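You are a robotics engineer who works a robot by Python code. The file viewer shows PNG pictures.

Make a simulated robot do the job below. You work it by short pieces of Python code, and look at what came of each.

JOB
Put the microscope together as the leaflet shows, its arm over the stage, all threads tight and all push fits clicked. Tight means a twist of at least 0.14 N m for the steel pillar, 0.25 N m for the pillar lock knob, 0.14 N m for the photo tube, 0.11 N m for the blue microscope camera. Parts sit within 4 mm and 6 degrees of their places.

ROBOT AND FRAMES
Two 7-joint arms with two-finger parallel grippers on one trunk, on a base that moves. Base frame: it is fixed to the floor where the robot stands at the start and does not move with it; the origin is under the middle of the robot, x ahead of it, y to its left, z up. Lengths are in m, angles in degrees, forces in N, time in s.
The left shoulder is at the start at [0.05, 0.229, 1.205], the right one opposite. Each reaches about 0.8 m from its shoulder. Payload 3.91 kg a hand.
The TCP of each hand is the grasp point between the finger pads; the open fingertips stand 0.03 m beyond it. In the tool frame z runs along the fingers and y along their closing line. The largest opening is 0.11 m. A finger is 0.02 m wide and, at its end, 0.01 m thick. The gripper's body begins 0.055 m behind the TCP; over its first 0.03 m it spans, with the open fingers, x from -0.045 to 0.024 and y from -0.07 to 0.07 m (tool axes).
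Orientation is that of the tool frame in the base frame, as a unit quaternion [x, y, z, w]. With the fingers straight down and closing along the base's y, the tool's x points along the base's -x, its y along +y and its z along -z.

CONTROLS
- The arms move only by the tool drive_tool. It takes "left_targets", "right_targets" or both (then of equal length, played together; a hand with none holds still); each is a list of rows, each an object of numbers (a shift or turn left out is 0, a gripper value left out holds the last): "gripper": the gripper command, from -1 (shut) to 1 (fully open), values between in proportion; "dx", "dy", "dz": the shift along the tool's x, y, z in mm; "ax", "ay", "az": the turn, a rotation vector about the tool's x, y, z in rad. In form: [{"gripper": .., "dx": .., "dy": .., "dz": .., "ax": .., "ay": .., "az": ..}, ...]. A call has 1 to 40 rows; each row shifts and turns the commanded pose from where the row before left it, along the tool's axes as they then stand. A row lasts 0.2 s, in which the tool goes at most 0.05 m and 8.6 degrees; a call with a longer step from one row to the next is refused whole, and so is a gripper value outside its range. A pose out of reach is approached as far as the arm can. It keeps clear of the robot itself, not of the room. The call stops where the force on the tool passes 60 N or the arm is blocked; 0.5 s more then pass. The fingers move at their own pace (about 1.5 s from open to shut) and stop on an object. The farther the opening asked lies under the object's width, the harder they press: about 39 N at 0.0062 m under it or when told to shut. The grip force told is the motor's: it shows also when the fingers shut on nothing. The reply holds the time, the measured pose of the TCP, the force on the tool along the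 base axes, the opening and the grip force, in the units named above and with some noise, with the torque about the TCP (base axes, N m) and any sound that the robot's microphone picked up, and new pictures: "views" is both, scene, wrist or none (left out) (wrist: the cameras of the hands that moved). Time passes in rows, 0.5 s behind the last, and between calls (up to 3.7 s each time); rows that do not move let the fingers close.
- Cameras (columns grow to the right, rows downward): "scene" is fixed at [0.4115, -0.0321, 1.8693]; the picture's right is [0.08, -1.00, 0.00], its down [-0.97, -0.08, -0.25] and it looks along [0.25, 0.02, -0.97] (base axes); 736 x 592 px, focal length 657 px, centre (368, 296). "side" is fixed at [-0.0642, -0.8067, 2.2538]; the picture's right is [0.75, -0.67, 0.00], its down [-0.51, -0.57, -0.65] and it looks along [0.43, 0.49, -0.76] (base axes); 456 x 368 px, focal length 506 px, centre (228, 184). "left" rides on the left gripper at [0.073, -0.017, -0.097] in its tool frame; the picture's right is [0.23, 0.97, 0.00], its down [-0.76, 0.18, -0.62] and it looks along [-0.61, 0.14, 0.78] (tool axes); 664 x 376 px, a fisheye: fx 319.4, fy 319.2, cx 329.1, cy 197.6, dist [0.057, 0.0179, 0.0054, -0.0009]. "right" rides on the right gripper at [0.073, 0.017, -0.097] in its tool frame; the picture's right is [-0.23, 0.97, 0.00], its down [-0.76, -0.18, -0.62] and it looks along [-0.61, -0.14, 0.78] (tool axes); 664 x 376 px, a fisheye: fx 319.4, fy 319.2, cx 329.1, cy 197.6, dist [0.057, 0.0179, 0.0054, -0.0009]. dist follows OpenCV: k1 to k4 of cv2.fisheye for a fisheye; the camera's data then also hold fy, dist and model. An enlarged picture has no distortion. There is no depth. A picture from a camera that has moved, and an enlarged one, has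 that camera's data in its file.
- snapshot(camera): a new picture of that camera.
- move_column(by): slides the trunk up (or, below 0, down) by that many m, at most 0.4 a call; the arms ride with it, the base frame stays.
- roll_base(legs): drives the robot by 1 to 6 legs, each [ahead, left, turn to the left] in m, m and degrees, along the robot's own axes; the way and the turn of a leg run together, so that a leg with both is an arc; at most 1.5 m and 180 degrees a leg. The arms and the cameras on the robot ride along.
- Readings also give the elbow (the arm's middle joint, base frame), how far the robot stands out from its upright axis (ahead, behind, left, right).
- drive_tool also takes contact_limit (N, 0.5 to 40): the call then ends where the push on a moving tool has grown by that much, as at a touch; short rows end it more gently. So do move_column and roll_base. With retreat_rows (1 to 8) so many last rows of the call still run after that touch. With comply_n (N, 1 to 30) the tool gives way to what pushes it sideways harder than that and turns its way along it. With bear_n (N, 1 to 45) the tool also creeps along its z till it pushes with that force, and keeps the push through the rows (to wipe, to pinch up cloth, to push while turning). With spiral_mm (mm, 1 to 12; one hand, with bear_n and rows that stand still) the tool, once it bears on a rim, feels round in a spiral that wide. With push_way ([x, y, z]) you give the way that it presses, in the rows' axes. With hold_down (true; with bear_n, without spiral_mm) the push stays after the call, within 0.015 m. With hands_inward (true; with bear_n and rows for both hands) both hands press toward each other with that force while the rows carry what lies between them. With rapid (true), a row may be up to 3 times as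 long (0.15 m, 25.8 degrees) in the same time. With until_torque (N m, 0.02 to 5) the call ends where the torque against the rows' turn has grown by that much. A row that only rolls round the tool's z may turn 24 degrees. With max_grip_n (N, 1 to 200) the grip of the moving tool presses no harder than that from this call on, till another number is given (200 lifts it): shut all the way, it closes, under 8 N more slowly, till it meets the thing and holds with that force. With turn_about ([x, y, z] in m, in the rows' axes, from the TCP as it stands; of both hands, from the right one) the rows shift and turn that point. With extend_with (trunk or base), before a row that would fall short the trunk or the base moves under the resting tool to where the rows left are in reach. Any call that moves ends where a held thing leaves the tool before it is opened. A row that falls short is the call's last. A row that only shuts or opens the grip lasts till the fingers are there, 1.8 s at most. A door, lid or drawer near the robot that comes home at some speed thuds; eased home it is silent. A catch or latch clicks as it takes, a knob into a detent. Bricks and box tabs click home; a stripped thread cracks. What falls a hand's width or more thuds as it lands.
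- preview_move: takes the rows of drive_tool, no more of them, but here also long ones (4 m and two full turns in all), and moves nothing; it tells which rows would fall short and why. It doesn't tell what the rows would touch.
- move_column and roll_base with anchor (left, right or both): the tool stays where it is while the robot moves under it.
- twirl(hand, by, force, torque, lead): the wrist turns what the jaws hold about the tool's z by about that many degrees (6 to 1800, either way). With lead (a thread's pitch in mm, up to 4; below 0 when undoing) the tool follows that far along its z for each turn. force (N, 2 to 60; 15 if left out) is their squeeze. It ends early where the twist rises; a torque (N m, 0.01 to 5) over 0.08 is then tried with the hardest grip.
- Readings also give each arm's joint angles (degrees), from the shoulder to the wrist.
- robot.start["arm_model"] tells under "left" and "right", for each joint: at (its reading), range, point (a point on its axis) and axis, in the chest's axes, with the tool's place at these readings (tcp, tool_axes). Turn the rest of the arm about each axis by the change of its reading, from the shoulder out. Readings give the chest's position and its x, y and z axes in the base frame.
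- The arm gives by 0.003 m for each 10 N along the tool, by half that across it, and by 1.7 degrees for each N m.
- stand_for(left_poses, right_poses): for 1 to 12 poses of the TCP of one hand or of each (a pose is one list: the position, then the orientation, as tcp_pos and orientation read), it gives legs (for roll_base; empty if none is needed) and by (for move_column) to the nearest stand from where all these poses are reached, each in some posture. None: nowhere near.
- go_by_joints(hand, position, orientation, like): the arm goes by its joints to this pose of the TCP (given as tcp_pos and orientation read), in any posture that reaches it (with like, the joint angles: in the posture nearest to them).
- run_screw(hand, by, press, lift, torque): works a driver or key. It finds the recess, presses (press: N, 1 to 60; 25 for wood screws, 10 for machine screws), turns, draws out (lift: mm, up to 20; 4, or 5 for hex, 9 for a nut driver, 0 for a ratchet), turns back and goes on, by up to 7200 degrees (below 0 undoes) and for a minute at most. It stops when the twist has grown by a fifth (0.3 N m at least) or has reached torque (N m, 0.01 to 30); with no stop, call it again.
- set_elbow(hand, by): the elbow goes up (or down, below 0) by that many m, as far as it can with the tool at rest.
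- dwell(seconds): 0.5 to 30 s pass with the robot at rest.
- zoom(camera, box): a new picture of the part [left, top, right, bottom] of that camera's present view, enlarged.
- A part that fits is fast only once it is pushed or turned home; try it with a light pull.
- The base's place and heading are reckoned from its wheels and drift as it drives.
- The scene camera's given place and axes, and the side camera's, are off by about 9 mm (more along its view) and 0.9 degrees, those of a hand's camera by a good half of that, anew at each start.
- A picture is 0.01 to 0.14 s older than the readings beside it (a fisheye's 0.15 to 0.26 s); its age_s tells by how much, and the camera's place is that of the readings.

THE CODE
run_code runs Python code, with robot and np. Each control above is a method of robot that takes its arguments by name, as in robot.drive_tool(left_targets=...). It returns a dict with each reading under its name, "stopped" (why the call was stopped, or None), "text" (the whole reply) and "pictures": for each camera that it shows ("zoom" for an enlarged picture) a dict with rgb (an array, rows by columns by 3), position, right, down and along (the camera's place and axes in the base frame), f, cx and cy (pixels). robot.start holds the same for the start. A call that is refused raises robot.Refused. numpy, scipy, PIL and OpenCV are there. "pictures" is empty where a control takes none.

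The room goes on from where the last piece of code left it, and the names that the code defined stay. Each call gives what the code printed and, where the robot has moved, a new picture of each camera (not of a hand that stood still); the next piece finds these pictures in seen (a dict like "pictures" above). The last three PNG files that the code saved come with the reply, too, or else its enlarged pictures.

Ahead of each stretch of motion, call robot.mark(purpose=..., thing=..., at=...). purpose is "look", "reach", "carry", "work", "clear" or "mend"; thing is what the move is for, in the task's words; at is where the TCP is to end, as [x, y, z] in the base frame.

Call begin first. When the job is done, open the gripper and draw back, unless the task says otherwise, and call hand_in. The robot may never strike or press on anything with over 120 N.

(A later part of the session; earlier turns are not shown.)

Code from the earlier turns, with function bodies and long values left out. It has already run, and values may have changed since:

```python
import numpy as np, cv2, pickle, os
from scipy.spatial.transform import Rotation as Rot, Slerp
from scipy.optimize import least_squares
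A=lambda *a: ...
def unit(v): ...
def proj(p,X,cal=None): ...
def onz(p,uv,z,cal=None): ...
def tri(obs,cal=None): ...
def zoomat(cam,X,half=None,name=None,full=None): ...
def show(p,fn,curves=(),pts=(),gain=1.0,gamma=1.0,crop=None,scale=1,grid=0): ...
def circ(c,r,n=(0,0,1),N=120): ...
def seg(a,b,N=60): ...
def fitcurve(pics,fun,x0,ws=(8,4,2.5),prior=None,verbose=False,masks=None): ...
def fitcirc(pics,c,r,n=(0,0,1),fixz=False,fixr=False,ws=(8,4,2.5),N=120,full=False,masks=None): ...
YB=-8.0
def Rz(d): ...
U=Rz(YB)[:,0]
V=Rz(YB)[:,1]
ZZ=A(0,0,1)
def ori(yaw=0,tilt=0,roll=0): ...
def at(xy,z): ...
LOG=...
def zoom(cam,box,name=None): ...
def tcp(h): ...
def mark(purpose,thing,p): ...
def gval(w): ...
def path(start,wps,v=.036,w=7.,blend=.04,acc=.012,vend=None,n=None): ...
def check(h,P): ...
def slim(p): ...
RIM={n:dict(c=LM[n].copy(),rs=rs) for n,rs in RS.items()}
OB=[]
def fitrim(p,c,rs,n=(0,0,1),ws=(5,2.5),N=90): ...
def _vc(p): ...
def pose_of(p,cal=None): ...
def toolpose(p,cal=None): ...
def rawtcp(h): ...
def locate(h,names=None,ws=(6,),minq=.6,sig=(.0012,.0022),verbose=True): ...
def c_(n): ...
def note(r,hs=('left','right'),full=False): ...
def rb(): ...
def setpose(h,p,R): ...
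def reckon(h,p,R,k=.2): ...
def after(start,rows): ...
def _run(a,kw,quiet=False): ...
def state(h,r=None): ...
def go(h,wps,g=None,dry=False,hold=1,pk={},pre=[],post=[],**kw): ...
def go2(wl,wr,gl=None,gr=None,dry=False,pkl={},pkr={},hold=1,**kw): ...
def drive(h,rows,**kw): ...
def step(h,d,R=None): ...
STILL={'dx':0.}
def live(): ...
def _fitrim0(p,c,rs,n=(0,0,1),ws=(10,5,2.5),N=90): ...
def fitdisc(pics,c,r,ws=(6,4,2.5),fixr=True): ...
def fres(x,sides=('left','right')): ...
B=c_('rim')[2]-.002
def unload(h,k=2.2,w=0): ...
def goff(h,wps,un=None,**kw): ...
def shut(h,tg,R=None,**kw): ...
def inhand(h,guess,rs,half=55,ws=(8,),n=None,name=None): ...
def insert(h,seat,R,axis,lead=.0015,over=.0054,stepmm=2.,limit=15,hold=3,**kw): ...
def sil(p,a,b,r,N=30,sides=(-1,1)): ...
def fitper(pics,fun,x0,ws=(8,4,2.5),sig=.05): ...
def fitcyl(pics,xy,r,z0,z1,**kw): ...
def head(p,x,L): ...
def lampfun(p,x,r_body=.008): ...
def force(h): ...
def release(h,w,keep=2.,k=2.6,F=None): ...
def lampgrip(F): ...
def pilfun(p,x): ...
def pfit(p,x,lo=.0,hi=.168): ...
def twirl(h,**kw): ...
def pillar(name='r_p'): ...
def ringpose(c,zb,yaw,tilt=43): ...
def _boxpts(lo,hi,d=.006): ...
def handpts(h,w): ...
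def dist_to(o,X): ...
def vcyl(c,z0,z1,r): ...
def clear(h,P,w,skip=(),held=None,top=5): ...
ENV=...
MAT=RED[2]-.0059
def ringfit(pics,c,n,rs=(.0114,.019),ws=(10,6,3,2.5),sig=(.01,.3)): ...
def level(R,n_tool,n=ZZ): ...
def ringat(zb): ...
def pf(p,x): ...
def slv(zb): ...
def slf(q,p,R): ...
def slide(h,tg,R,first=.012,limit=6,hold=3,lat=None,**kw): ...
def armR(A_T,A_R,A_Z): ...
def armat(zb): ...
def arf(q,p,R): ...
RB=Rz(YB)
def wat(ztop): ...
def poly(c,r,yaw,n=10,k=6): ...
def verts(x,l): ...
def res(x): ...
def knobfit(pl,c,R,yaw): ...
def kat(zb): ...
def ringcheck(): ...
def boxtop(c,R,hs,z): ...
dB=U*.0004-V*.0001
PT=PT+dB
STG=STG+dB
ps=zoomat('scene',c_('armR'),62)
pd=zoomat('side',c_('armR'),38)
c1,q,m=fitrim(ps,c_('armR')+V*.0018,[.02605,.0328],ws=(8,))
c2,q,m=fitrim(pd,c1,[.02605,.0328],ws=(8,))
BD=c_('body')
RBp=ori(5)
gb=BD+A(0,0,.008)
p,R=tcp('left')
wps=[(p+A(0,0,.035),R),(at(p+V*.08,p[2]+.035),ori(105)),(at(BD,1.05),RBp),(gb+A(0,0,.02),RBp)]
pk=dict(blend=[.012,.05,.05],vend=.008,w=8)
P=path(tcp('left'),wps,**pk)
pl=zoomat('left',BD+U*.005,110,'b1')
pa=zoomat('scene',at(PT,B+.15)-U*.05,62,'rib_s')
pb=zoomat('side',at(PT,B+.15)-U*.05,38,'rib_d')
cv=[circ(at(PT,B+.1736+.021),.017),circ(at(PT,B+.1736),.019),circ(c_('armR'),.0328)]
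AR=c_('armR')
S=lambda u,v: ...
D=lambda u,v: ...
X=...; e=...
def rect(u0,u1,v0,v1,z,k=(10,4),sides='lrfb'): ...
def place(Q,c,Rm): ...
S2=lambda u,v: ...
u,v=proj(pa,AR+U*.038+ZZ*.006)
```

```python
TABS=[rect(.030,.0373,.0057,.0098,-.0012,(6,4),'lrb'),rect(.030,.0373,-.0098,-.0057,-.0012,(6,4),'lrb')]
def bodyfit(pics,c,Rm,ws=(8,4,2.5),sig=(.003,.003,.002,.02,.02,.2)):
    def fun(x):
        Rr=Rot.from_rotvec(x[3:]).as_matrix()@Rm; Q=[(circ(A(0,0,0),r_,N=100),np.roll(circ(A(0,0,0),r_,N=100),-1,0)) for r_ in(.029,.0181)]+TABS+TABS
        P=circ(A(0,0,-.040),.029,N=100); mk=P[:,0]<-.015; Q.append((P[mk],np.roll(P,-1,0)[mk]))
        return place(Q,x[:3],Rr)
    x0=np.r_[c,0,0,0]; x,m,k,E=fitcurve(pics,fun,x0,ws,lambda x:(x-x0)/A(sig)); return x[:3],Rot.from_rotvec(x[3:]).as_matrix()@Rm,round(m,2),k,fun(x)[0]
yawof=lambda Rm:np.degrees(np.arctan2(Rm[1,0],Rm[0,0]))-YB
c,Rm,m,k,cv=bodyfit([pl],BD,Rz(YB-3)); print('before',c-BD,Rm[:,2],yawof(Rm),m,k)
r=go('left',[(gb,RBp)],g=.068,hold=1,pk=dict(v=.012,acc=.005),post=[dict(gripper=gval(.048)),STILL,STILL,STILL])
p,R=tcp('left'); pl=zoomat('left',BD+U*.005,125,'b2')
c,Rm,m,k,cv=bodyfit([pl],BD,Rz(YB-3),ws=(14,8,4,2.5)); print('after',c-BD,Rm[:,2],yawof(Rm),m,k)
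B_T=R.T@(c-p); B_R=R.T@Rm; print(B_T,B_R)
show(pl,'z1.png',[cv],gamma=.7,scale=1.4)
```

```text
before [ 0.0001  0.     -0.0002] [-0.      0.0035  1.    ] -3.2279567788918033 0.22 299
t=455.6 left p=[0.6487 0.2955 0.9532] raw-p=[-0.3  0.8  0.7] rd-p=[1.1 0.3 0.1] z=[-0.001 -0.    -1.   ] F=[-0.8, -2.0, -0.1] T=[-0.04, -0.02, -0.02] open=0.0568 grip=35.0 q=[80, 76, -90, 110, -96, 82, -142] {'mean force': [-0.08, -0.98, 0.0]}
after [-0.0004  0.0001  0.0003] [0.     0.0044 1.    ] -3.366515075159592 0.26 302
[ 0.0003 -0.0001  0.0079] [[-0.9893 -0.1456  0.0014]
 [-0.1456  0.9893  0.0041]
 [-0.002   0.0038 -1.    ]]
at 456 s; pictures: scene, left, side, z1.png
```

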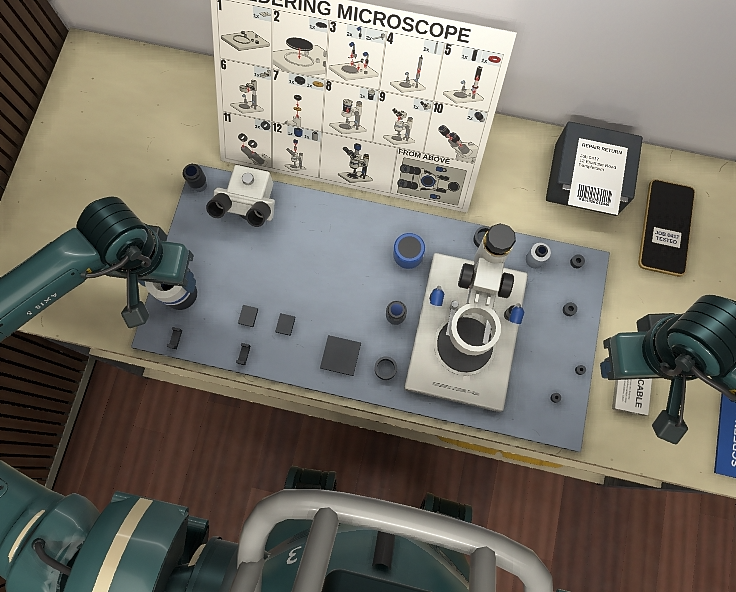

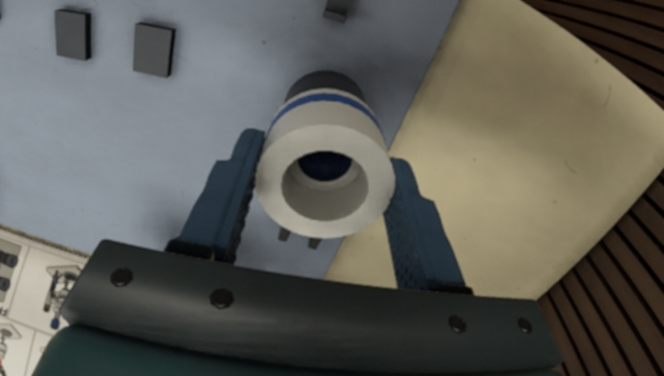

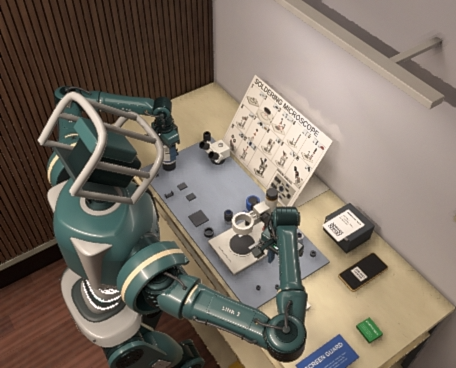

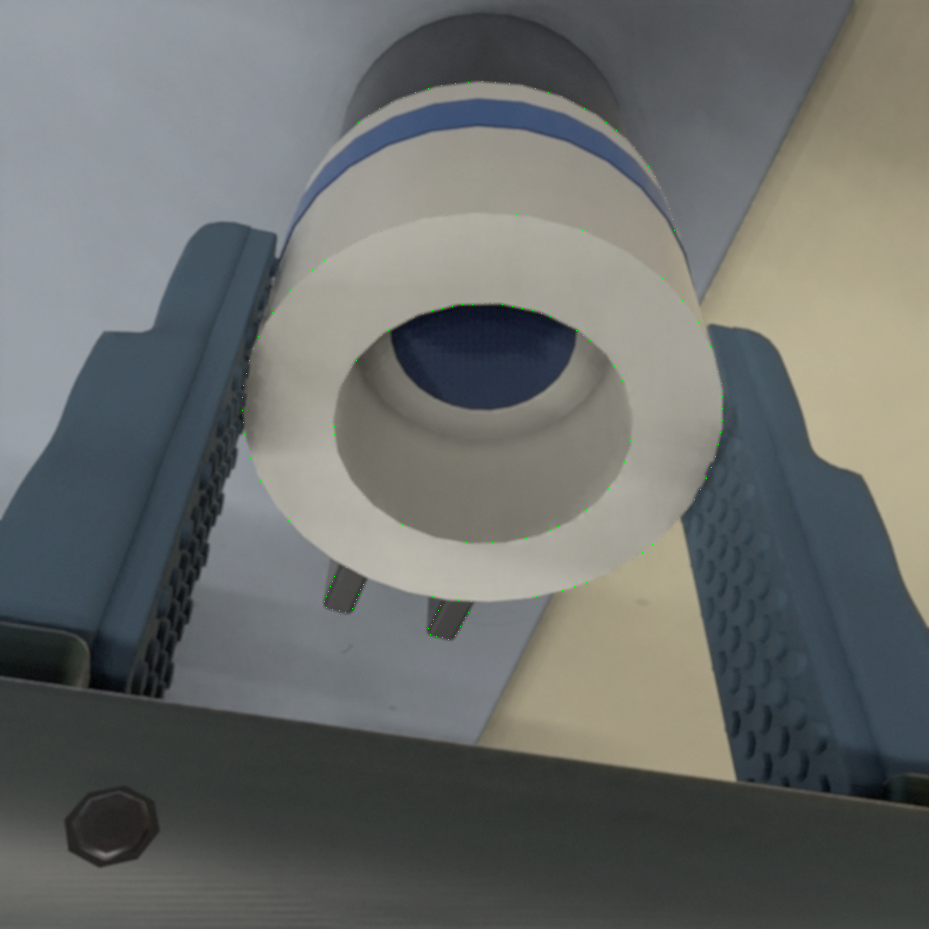

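```python
RIM['body']['gone']=True; ENV.pop('body'); ENV.pop('bodykey')
B_R=level(B_R,A(0,0,1),unit(B_R[:,2]+R.T@ZZ))   # halve the doubt about the lean
YA=-1.1
def bpose(ztop,yaw=YA):
    Rt=Rz(YB+yaw)@B_R.T; return at(AR,ztop)-Rt@B_T,Rt
hv,Rb=bpose(AR[2]+.085+.006)
p,R=tcp('left')
wps=[(at(p,1.03),R),(at(hv+V*.13,hv[2]+.02),Rb),(hv+A(0,0,.013),Rb),(hv,Rb)]
pk=dict(blend=[.06,.06,.013],vend=.006)
held=np.concatenate([B_T+circ(A(0,0,z_),r_)@B_R.T for z_,r_ in((-.085,.026),(-.06,.026),(-.04,.029))])
P=path(tcp('left'),wps,**pk); print(len(P),clear('left',P,.057,held=held,top=7)); print(check('left',P))
mark('carry','zoom body',bpose(AR[2]+.040)[0])
r=go('left',wps,hold=4,pk=pk)
o=locate('left',[n for n in live() if n!='armR'],ws=(8,))
p,R=tcp('left'); pl=zoomat('left',p+R@B_T+U*.005,125,'b3')
c,Rm,m,k,cv=bodyfit([pl],p+R@B_T,R@B_R,ws=(14,8,4,2.5)); print('body',c-AR,Rm[:,2],yawof(Rm),m,k, 'tool',R.T@(c-p))
pf=zoomat('left',AR-U*.02,70,'b4')
show(pl,'z1.png',[cv],gamma=.7,scale=1.2); show(pf,'z2.png',[circ(AR,.0327),circ(AR,.02603),circ(c-Rm[:,2]*.083,.026)],gamma=.7,scale=1.4)
pd=zoomat('side',AR+ZZ*.03,38,'b5'); show(pd,'z3.png',[circ(AR,.0327),circ(AR,.02603),circ(c-Rm[:,2]*.083,.026),cv],gamma=.7,scale=2)
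```

```text
21 clear: mat -1 (held@0), armR 5 (held@20), armB 15 (held@17.5), armK 21 (held@19), armT 56 (held@20), washer 57 (held@20), knobP 57 (held@20)
model: margin 23 err 0.0 elbow z>=1.19 q=[ 112.    2. -100.   85.  -67.   84.  -94.]
t=460.5 left p=[ 0.6037 -0.1484  1.1048] raw-p=[ 0.6  1.2 -0.5] rd-p=[ 0.5  0.  -1.4] z=[-0.005  0.001 -1.   ] F=[-0.8, 0.3, -3.3] T=[0.01, 0.01, 0.03] open=0.0568 grip=34.8 q=[99, 2, -85, 85, -81, 96, -90] {'mean force': [0.23, 0.02, -4.08]}
located left by ['epA', 'cupA', 'clip2h'] res mm [0.07 0.05 0.01] tcp [ 0.6047 -0.1484  1.1046] shift [ 0.4 -1.3  0.3] rot [ 0.02  0.02 -0.2 ]
body [0.0011 0.0003 0.0906] [0.003  0.0047 1.    ] -0.9828319834585191 0.3 301 tool [ 0.0003 -0.0001  0.008 ]
at 461 s; pictures: scene, left, side, z1.png, z2.png, z3.png
```

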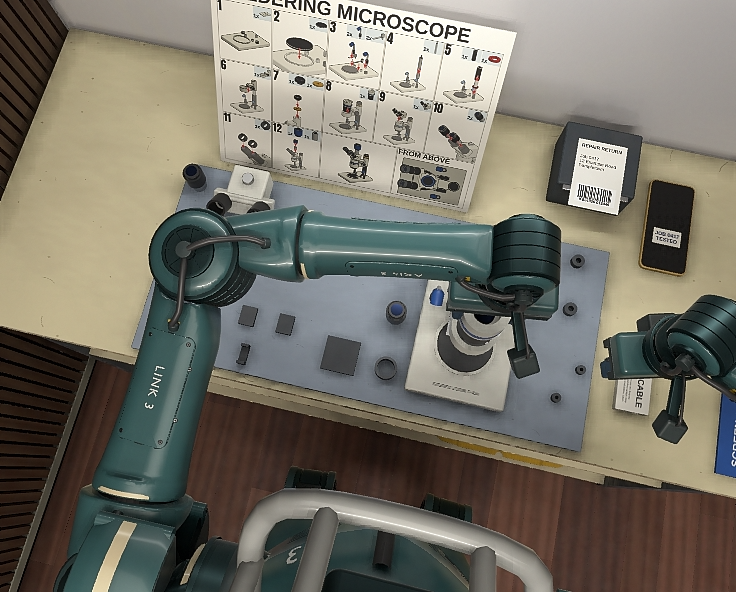

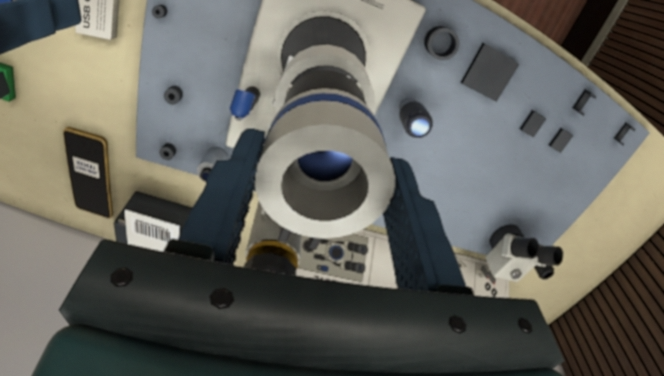

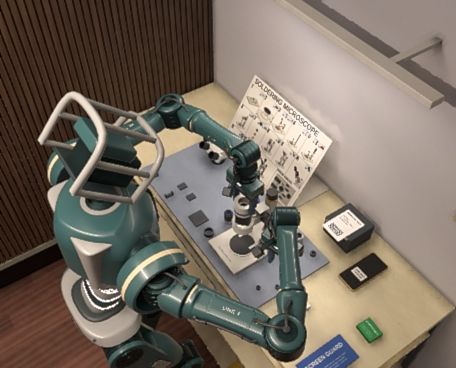

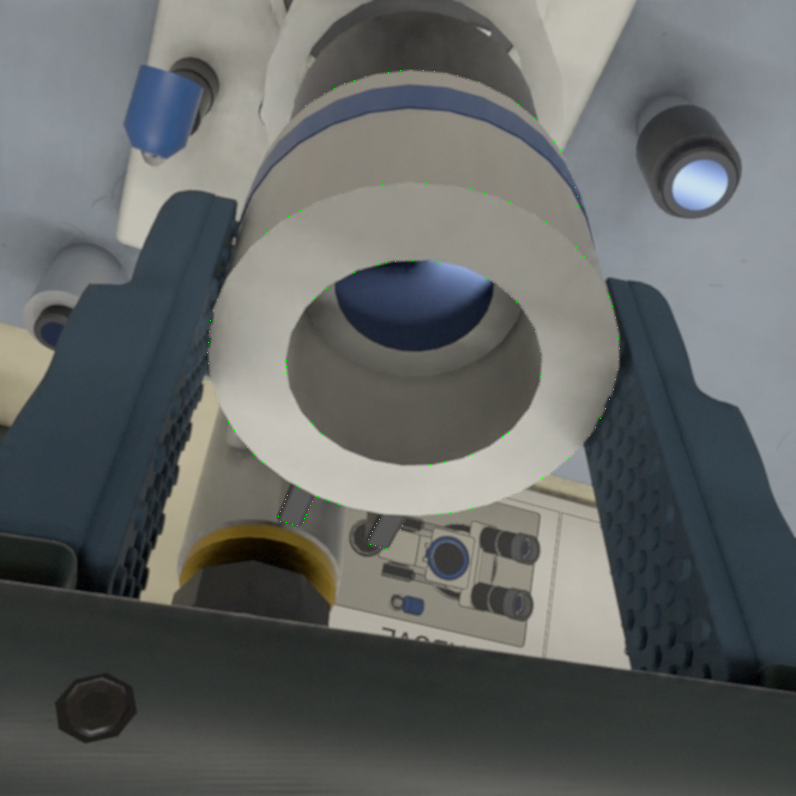

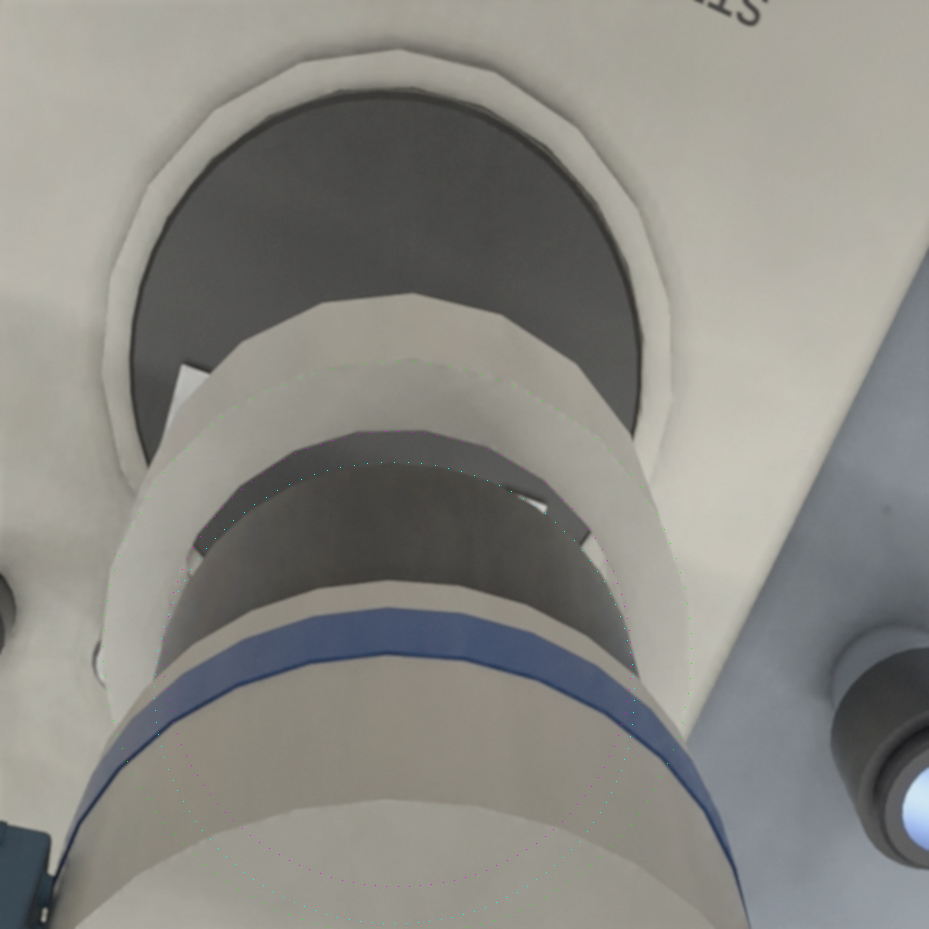

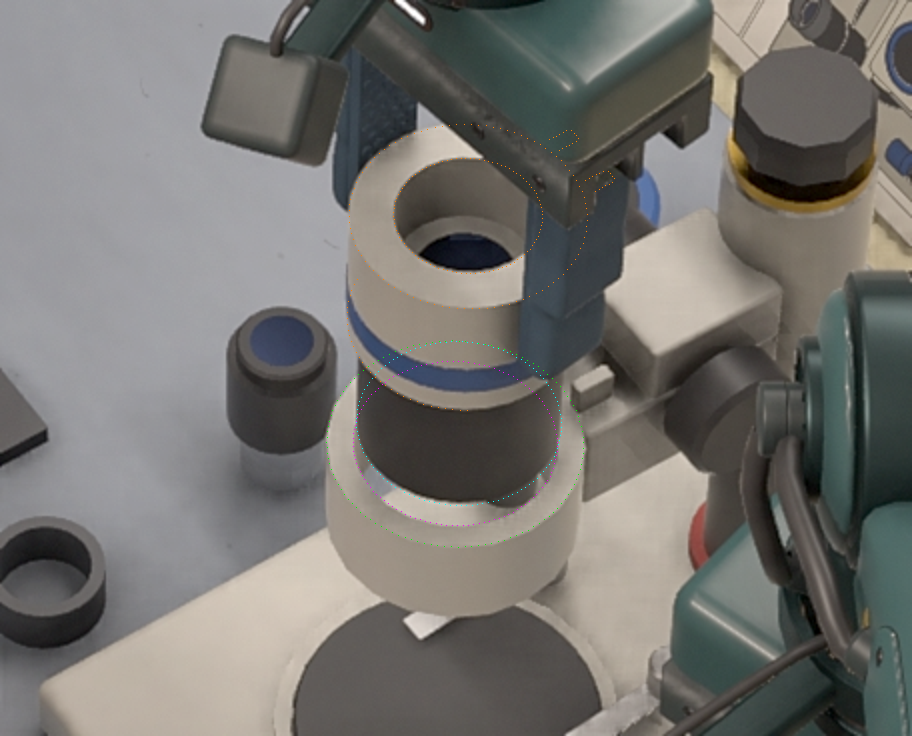

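```python
B_T=R.T@(c-p); B_R=R.T@Rm; B_R=level(B_R,A(0,0,1),unit(B_R[:,2]*.7+.3*A(0,0,-1)))
seat,Rb=bpose(AR[2]+.040)
p,R=tcp('left'); e=seat-p; dn=Rb.T@(-ZZ); mk_=lambda d:dict(dx=dn[0]*d,dy=dn[1]*d,dz=dn[2]*d)
D_=(p[2]-seat[2])*1000-1.5; print(D_)
rows=[step('left',A(e[0],e[1],-.0015),Rb)]+[mk_(2.)]*5+[mk_((D_-10-13)/6)]*6+[mk_(2.6)]*5+[mk_(2.)]*3+[STILL]*3
r=drive('left',rows,contact_limit=15); print({k:v for k,v in r.items() if not k.startswith(('left','right','chest','pictures','text','robot','stands','trunk'))})
o=locate('left',[n for n in live() if n!='armR'],ws=(8,))
p,R=tcp('left'); pl=zoomat('left',p+R@B_T+U*.005,125,'b3')
c,Rm,m,k,cv=bodyfit([pl],p+R@B_T,R@B_R,ws=(14,8,4,2.5)); print('body',c-AR,Rm[:,2],yawof(Rm),m,k, 'tool',R.T@(c-p))
show(pl,'z1.png',[cv,circ(AR,.0327)],gamma=.7,scale=1.2)
pd=zoomat('side',AR+ZZ*.02,38,'b5'); show(pd,'z3.png',[circ(AR,.0327),cv],gamma=.7,scale=2)
```

```text
49.1427810329042
t=465.3 left p=[ 0.6031 -0.1491  1.0524] raw-p=[-0.  -0.   0.5] rd-p=[-0.1  1.2  1. ] z=[ 0.     0.001 -1.   ] F=[-0.5, 1.2, 7.2] T=[0.08, 0.15, 0.0] open=0.0568 grip=35.4 q=[95, 3, -88, 87, -86, 92, -89] {'mean force': [0.38, 0.46, 8.19]}
{'stopped': None, 'time_s': 465.3, 'stops so far': 1}
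located left by ['epA', 'cupA', 'clip2h'] res mm [0.08 0.09 0.01] tcp [ 0.6032 -0.1488  1.0534] shift [0.1 0.3 0.5] rot [ 0.14  0.04 -0.12]
body [0.0001 0.     0.0387] [-0.0144 -0.0025  0.9999] -1.2054176011547888 0.43 300 tool [-0.0001  0.      0.0086]
at 465 s; pictures: scene, left, side, z1.png, z3.png
```

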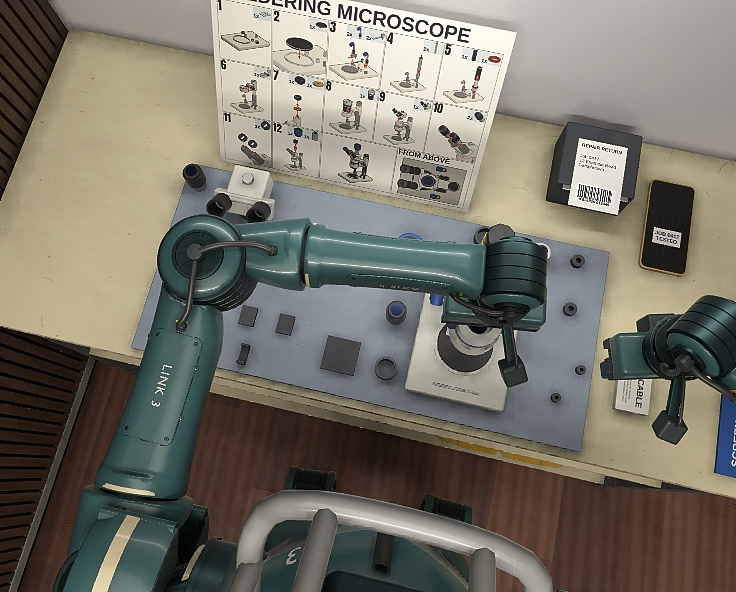

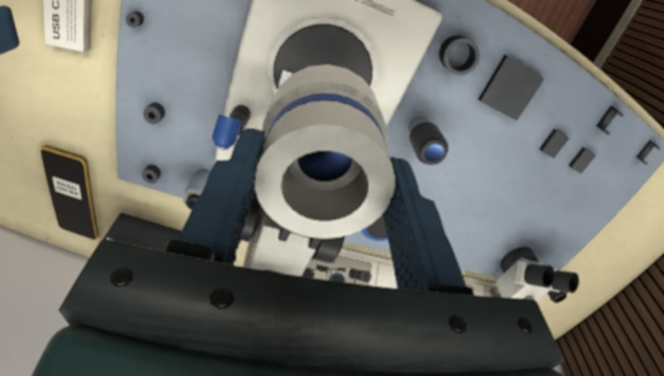

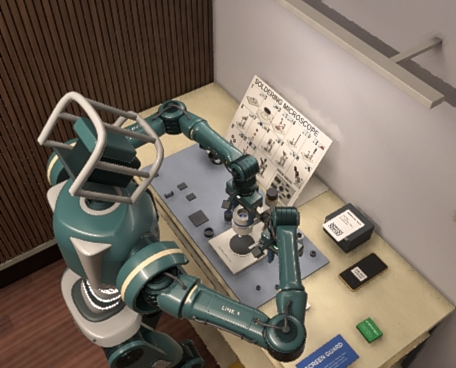

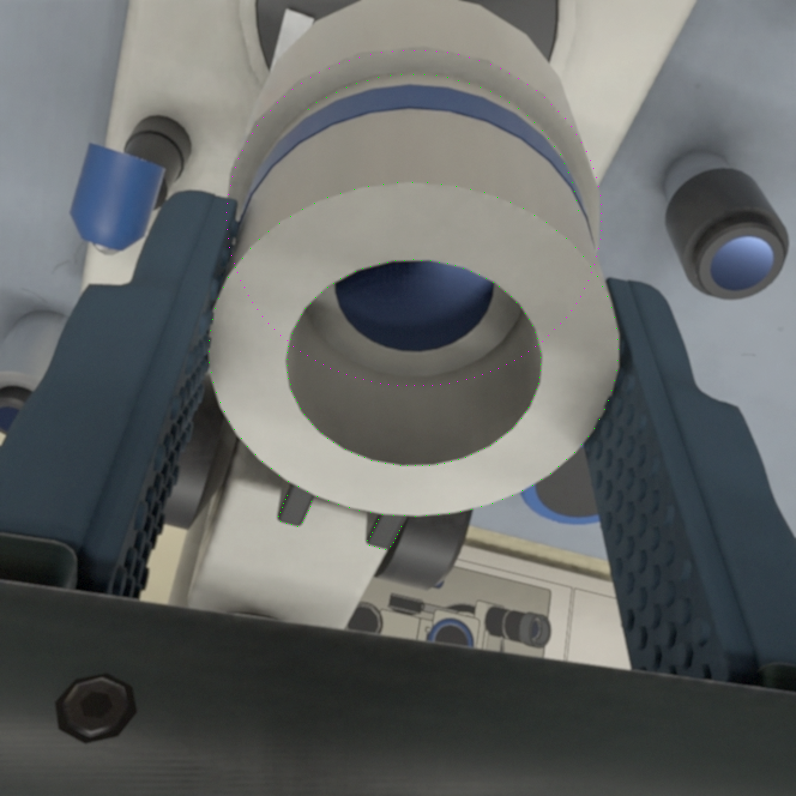

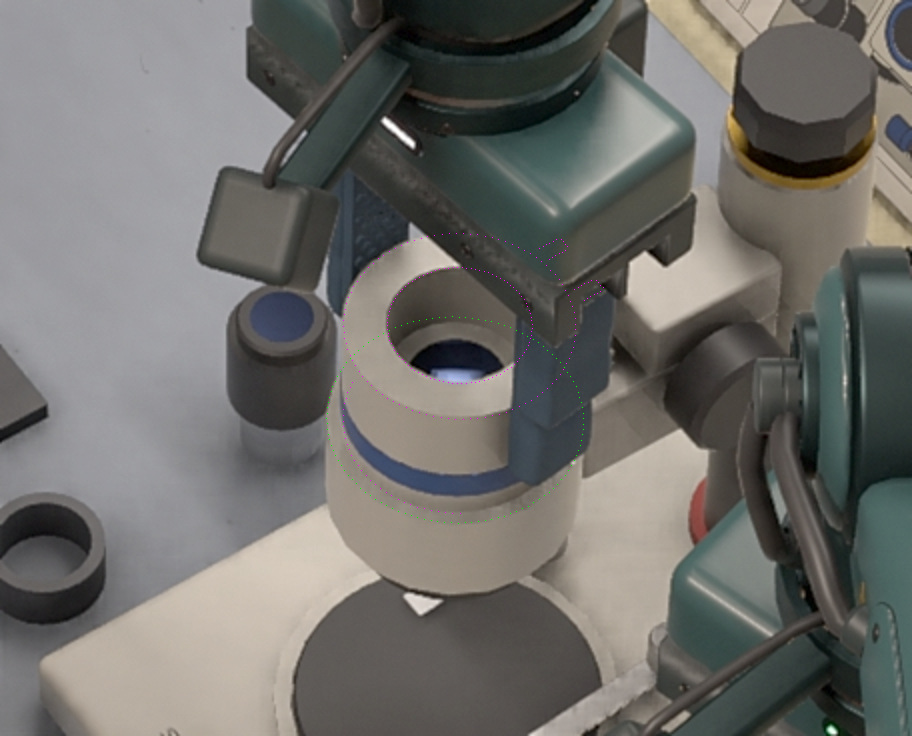

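```python
for i,l in enumerate(LOG):
    ex={k:v for k,v in l.items() if any(s in k.lower() for s in('sound','hear','micro'))}
    if ex: print(i,l['time_s'],ex,l.get('left_contact_force'),l.get('right_contact_force'))
print(LOG[-1]['text'][-700:])
show(zoom('scene',[210,20,520,215]),'z1.png',scale=1.7)
show(zoom('scene',[365,80,430,150]),'z2.png',scale=1.3); show(zoom('scene',[415,85,490,160]),'z3.png',scale=1.3)
```

```text
21 71.8 {'heard': 'snap'} [-0.3, 0.2, 0.0] [-1.8, -1.4, 2.4]
22 72.6 {'heard': 'pop'} [-0.1, -1.1, 0.2] [-2.0, -0.3, -1.3]
23 75.8 {'heard': 'snap'} [-0.5, 0.2, -1.2] [-3.4, -1.8, 13.5]
28 89.1 {'heard': 'snap'} [0.6, 0.5, 0.2] [-1.4, -2.2, 13.1]
33 103.8 {'heard': 'snap'} [0.3, -0.3, 0.3] [-0.5, -3.0, 13.0]
38 117.9 {'heard': 'snap'} [-1.0, 0.6, -0.8] [-0.2, -2.0, 12.4]
]
right_tcp_pos: [0.5617, -0.3414, 1.0493]
right_orientation: [-0.06, 0.998, -0.002, 0.0]
right_contact_force: [-0.6, 0.0, 0.3]
right_mean force: [-0.12, 0.36, 0.07]
right_wrist_torque: [-0.01, 0.0, -0.02]
right_opening: 0.0435
right_grasp_force: 0.1
right_joint angles: [92.7, 64.6, -86.6, 119.4, -86.2, 94.7, -139.2]
right_elbow: [0.3452, -0.5468, 1.2162]
left joints allow a turn about the tool's z of: [80.0, -260.0]
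trunk travel left (down, up): [-0.424, 0.079]
robot x, y, heading: [0.214, -0.0211, -7.4]
stands out: [0.454, 0.295, 0.295, 0.563]
chest position: [0.2096, -0.0263, 1.2059]
chest axes: [[0.9919, -0.1269, 0.0005], [0.1269, 0.9919, -0.0002], [-0.0005, 0.0002, 1.0]]
stops so far: 1
at 465 s; pictures: z1.png, z2.png, z3.png
```

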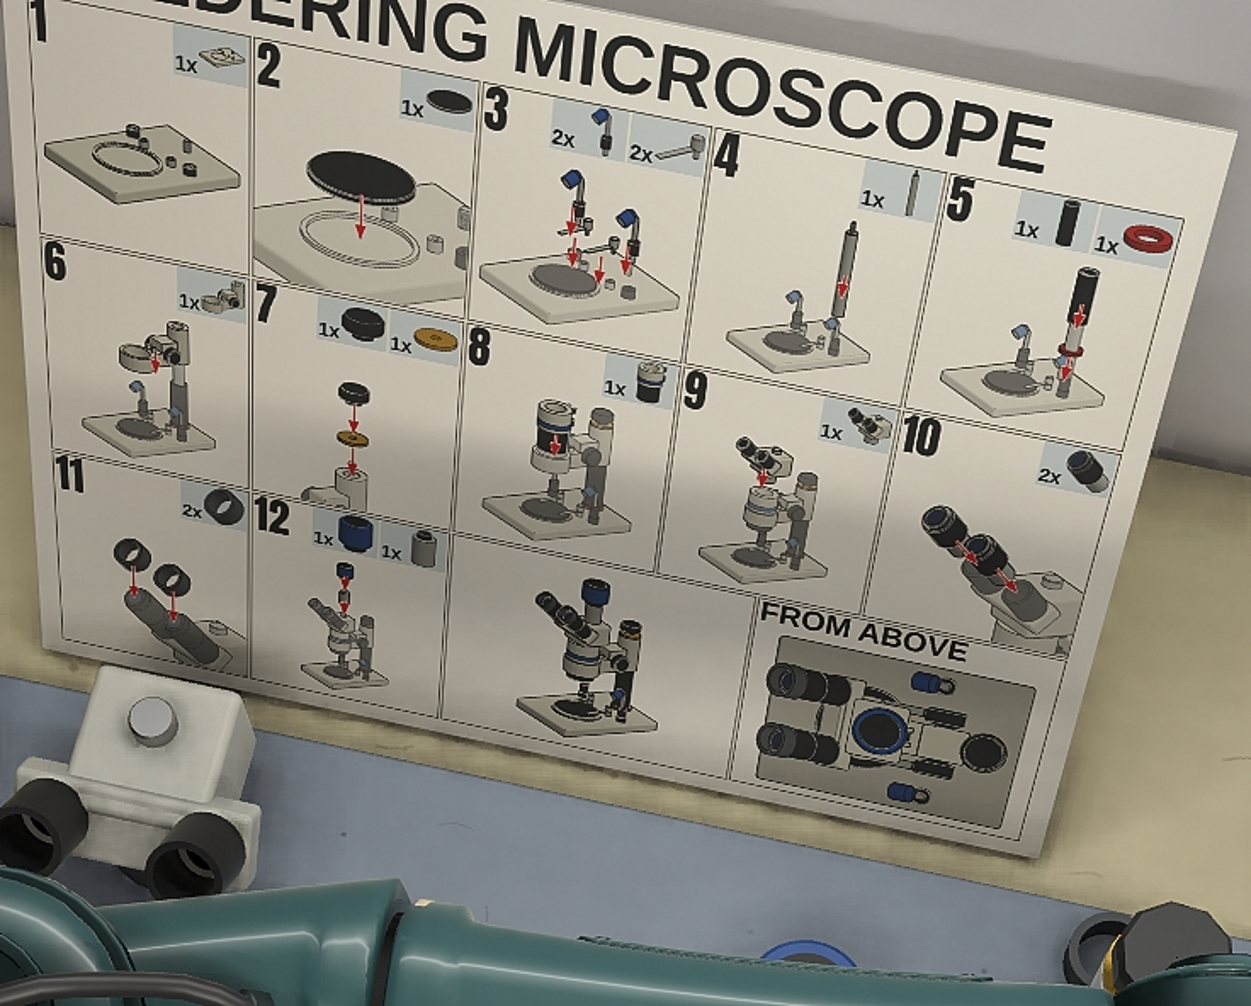

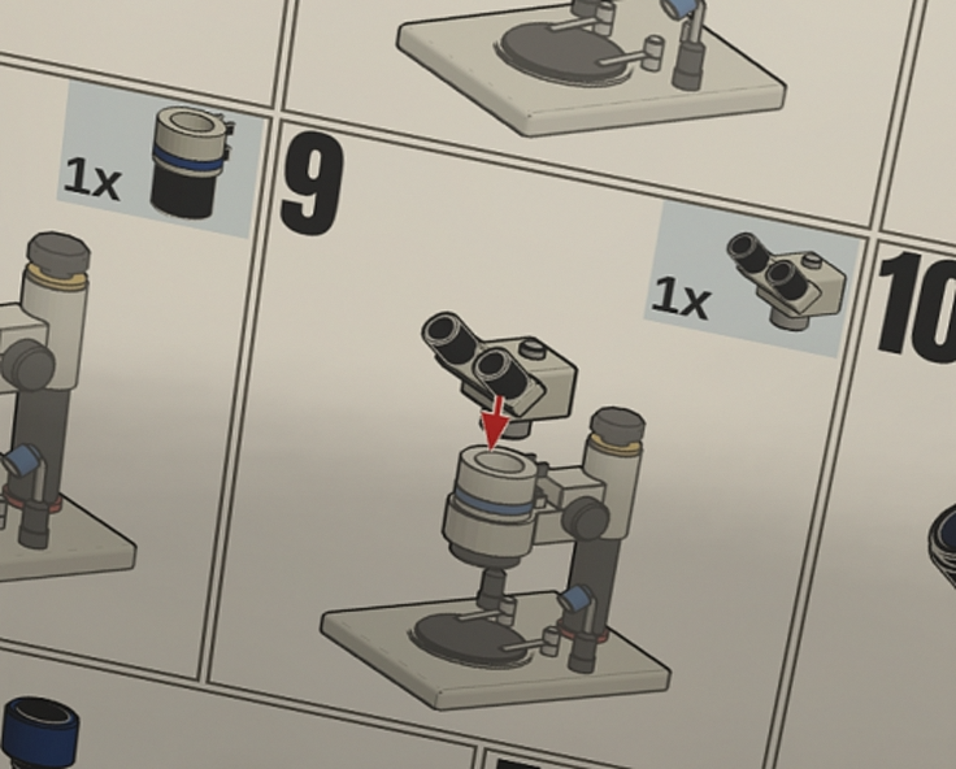

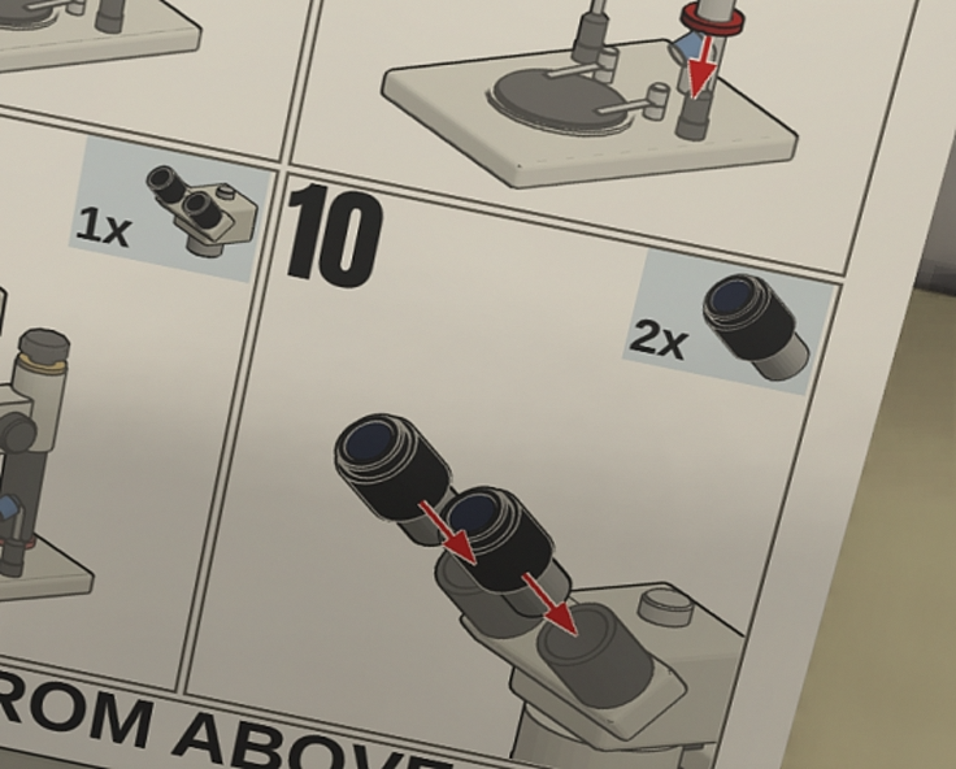

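```python
HS=c_('hstud'); print(HS,c_('tubeL')-HS,c_('tubeR')-HS)
hs_=zoomat('scene',HS-U*.02-ZZ*.02,62,'hs'); hd=zoomat('side',HS-U*.02-ZZ*.03,38,'hd'); hl=zoomat('left',HS-U*.02-ZZ*.03,56,'hl')
show(hs_,'z1.png',gamma=1.,crop=(130,60,610,500),scale=2.2,grid=20); show(hd,'z2.png',gamma=1.,crop=(120,70,350,300),scale=4.5,grid=20); show(hl,'z3.png',gamma=.9,scale=1.6,grid=50)
```

```text
[0.8221 0.2001 0.9348] [-0.0571  0.0394  0.0049] [-0.0657 -0.022   0.005 ]
at 465 s; pictures: z1.png, z2.png, z3.png
```

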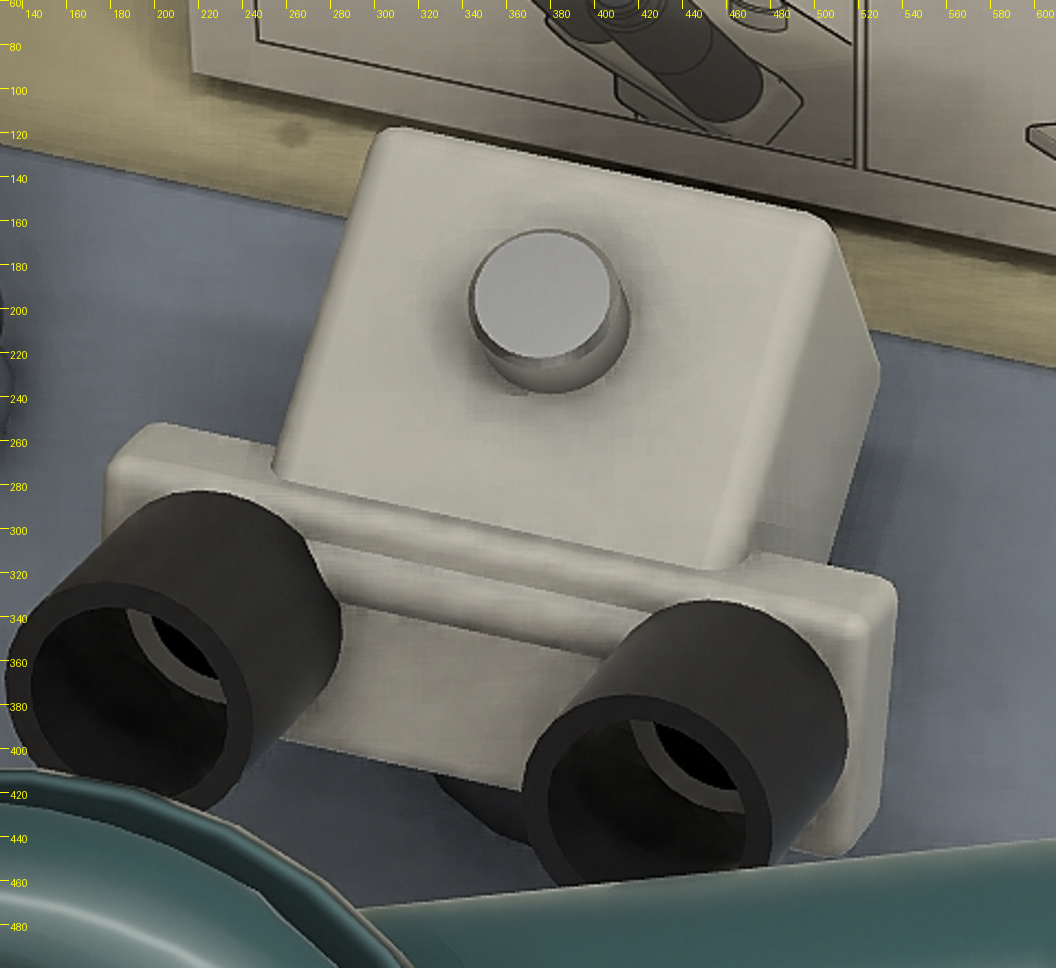

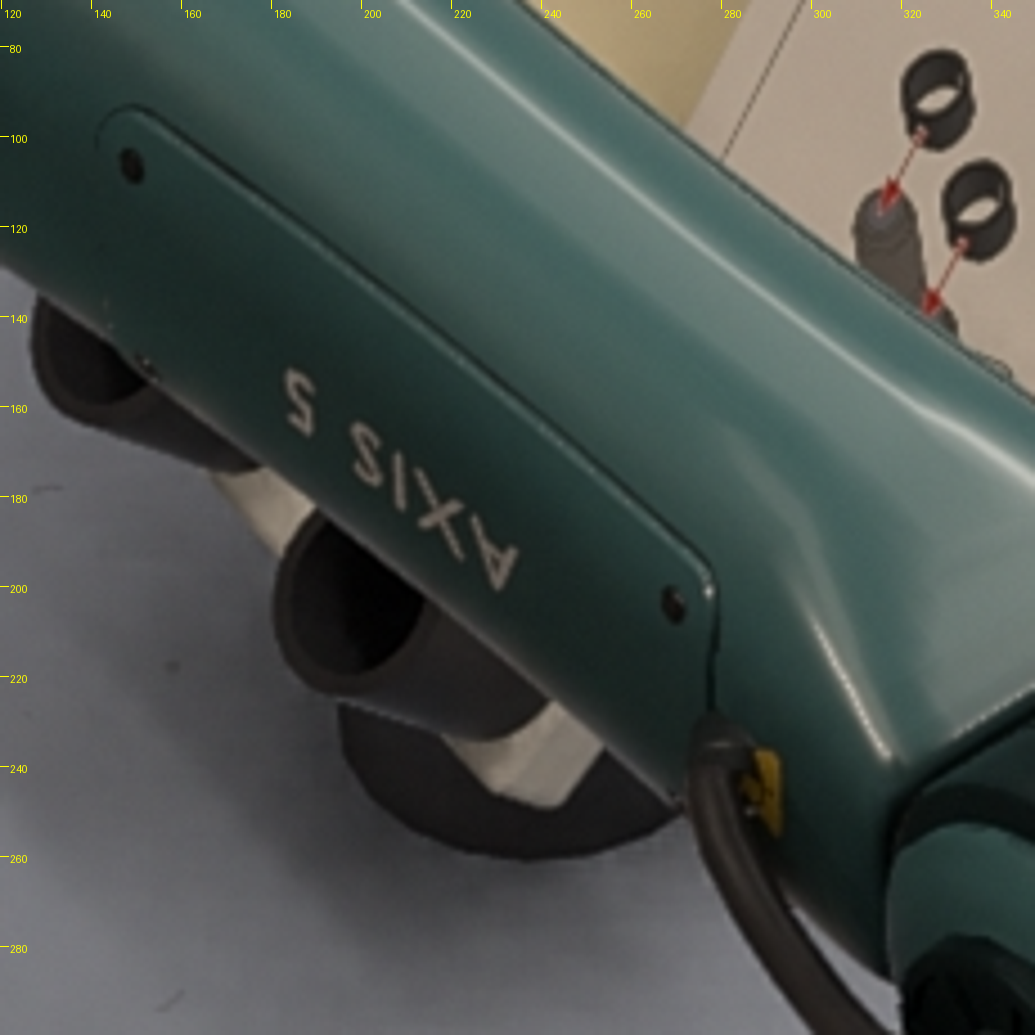

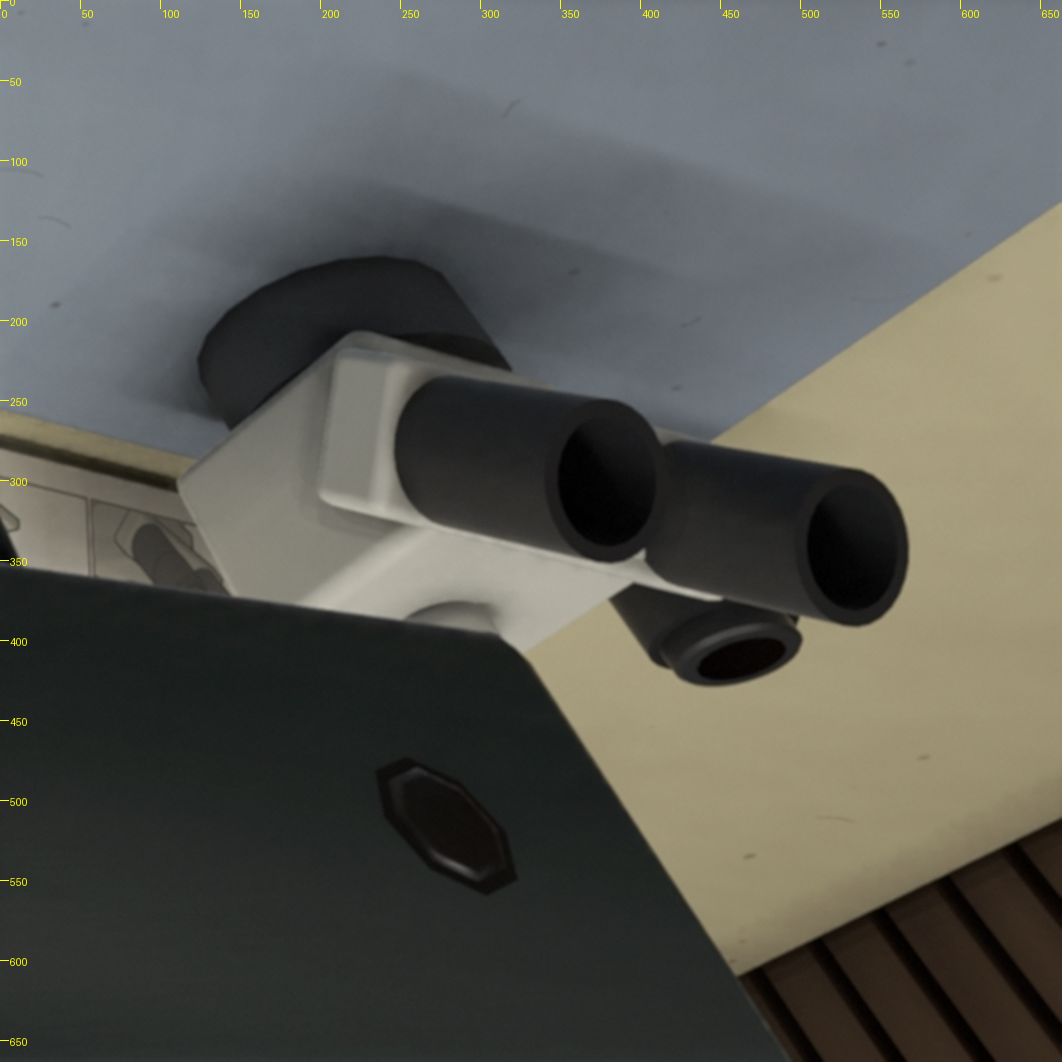

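```python
uvw=lambda X,O:(np.array([(X-O)@U,(X-O)@V,(X-O)[2]])*1000).round(1)
S=lambda u,v:(130+(u+.5)/2.2-.5,60+(v+.5)/2.2-.5); D=lambda u,v:(120+(u+.5)/4.5-.5,70+(v+.5)/4.5-.5); L=lambda u,v:((u+.5)/1.6-.5,(v+.5)/1.6-.5)
pts=[onz(hd,D(*x),MAT) for x in((340,745),(355,780),(385,812),(430,840),(480,855),(530,860),(580,855),(630,840),(670,818))]+[onz(hl,L(*x),MAT) for x in((198,355),(210,327),(240,300),(280,277),(330,261),(380,256),(420,262),(440,273))]
Q=np.array(pts)[:,:2]; s=least_squares(lambda x:np.linalg.norm(Q-x[:2],axis=1)-x[2],[HS[0],HS[1],.026]); print('holder',uvw(at(s.x,MAT),HS),s.x[2],(s.fun*1000).round(1)); HC=at(s.x,MAT); HR=s.x[2]
for k,ob in {'box back right bottom':[(hs_,S(882,375)),(hl,L(177,488))],'wing top back':[(hs_,S(898,583)),(hl,L(318,500))],'wing top front':[(hs_,S(866,620)),(hl,L(392,512))],'wing low front':[(hs_,S(850,858)),(hl,L(396,358))]}.items():
    X,e=tri(ob); print(k,uvw(X,HS),e)
def boxw(u0,u1,v0,v1,z0,z1,O,Rm=RB):
    C=np.array([[u,v,z] for u in(u0,u1) for v in(v0,v1) for z in(z0,z1)]); E=[(i,j) for i in range(8) for j in range(i) if (C[i]!=C[j]).sum()==1]
    return O+np.concatenate([seg(C[i],C[j],40) for i,j in E])@Rm.T
bx=boxw(-.035,.025,-.028,.028,-.048,-.008,HS)
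cv=[bx,circ(HC,HR),circ(HC+ZZ*.025,HR),circ(HS,.008)]
show(hs_,'z1.png',cv,gamma=1.,crop=(130,60,610,500),scale=2.2); show(hl,'z2.png',cv,gamma=.7,scale=1.6)
show('l_head','z3.png',cv,gamma=.8,scale=1.5)
```

```text
holder [-13.4   0.5 -74.6] 0.028404404202603737 [ 0.2  0.4  0.4  0.5  0.3  0.2 -0.1 -0.4 -0.6  0.2  0.5  0.1 -0.  -0.3 -0.5 -0.4 -0.5]
box back right bottom [ 19.5 -29.4 -48. ] [np.float64(0.8), np.float64(0.8)]
wing top back [-19.9 -46.8 -14.5] [np.float64(0.37), np.float64(0.37)]
wing top front [-30.6 -46.6  -3.9] [np.float64(0.92), np.float64(0.92)]
wing low front [-50.5 -47.1 -27.3] [np.float64(0.16), np.float64(0.16)]
at 465 s; pictures: z1.png, z2.png, z3.png
```

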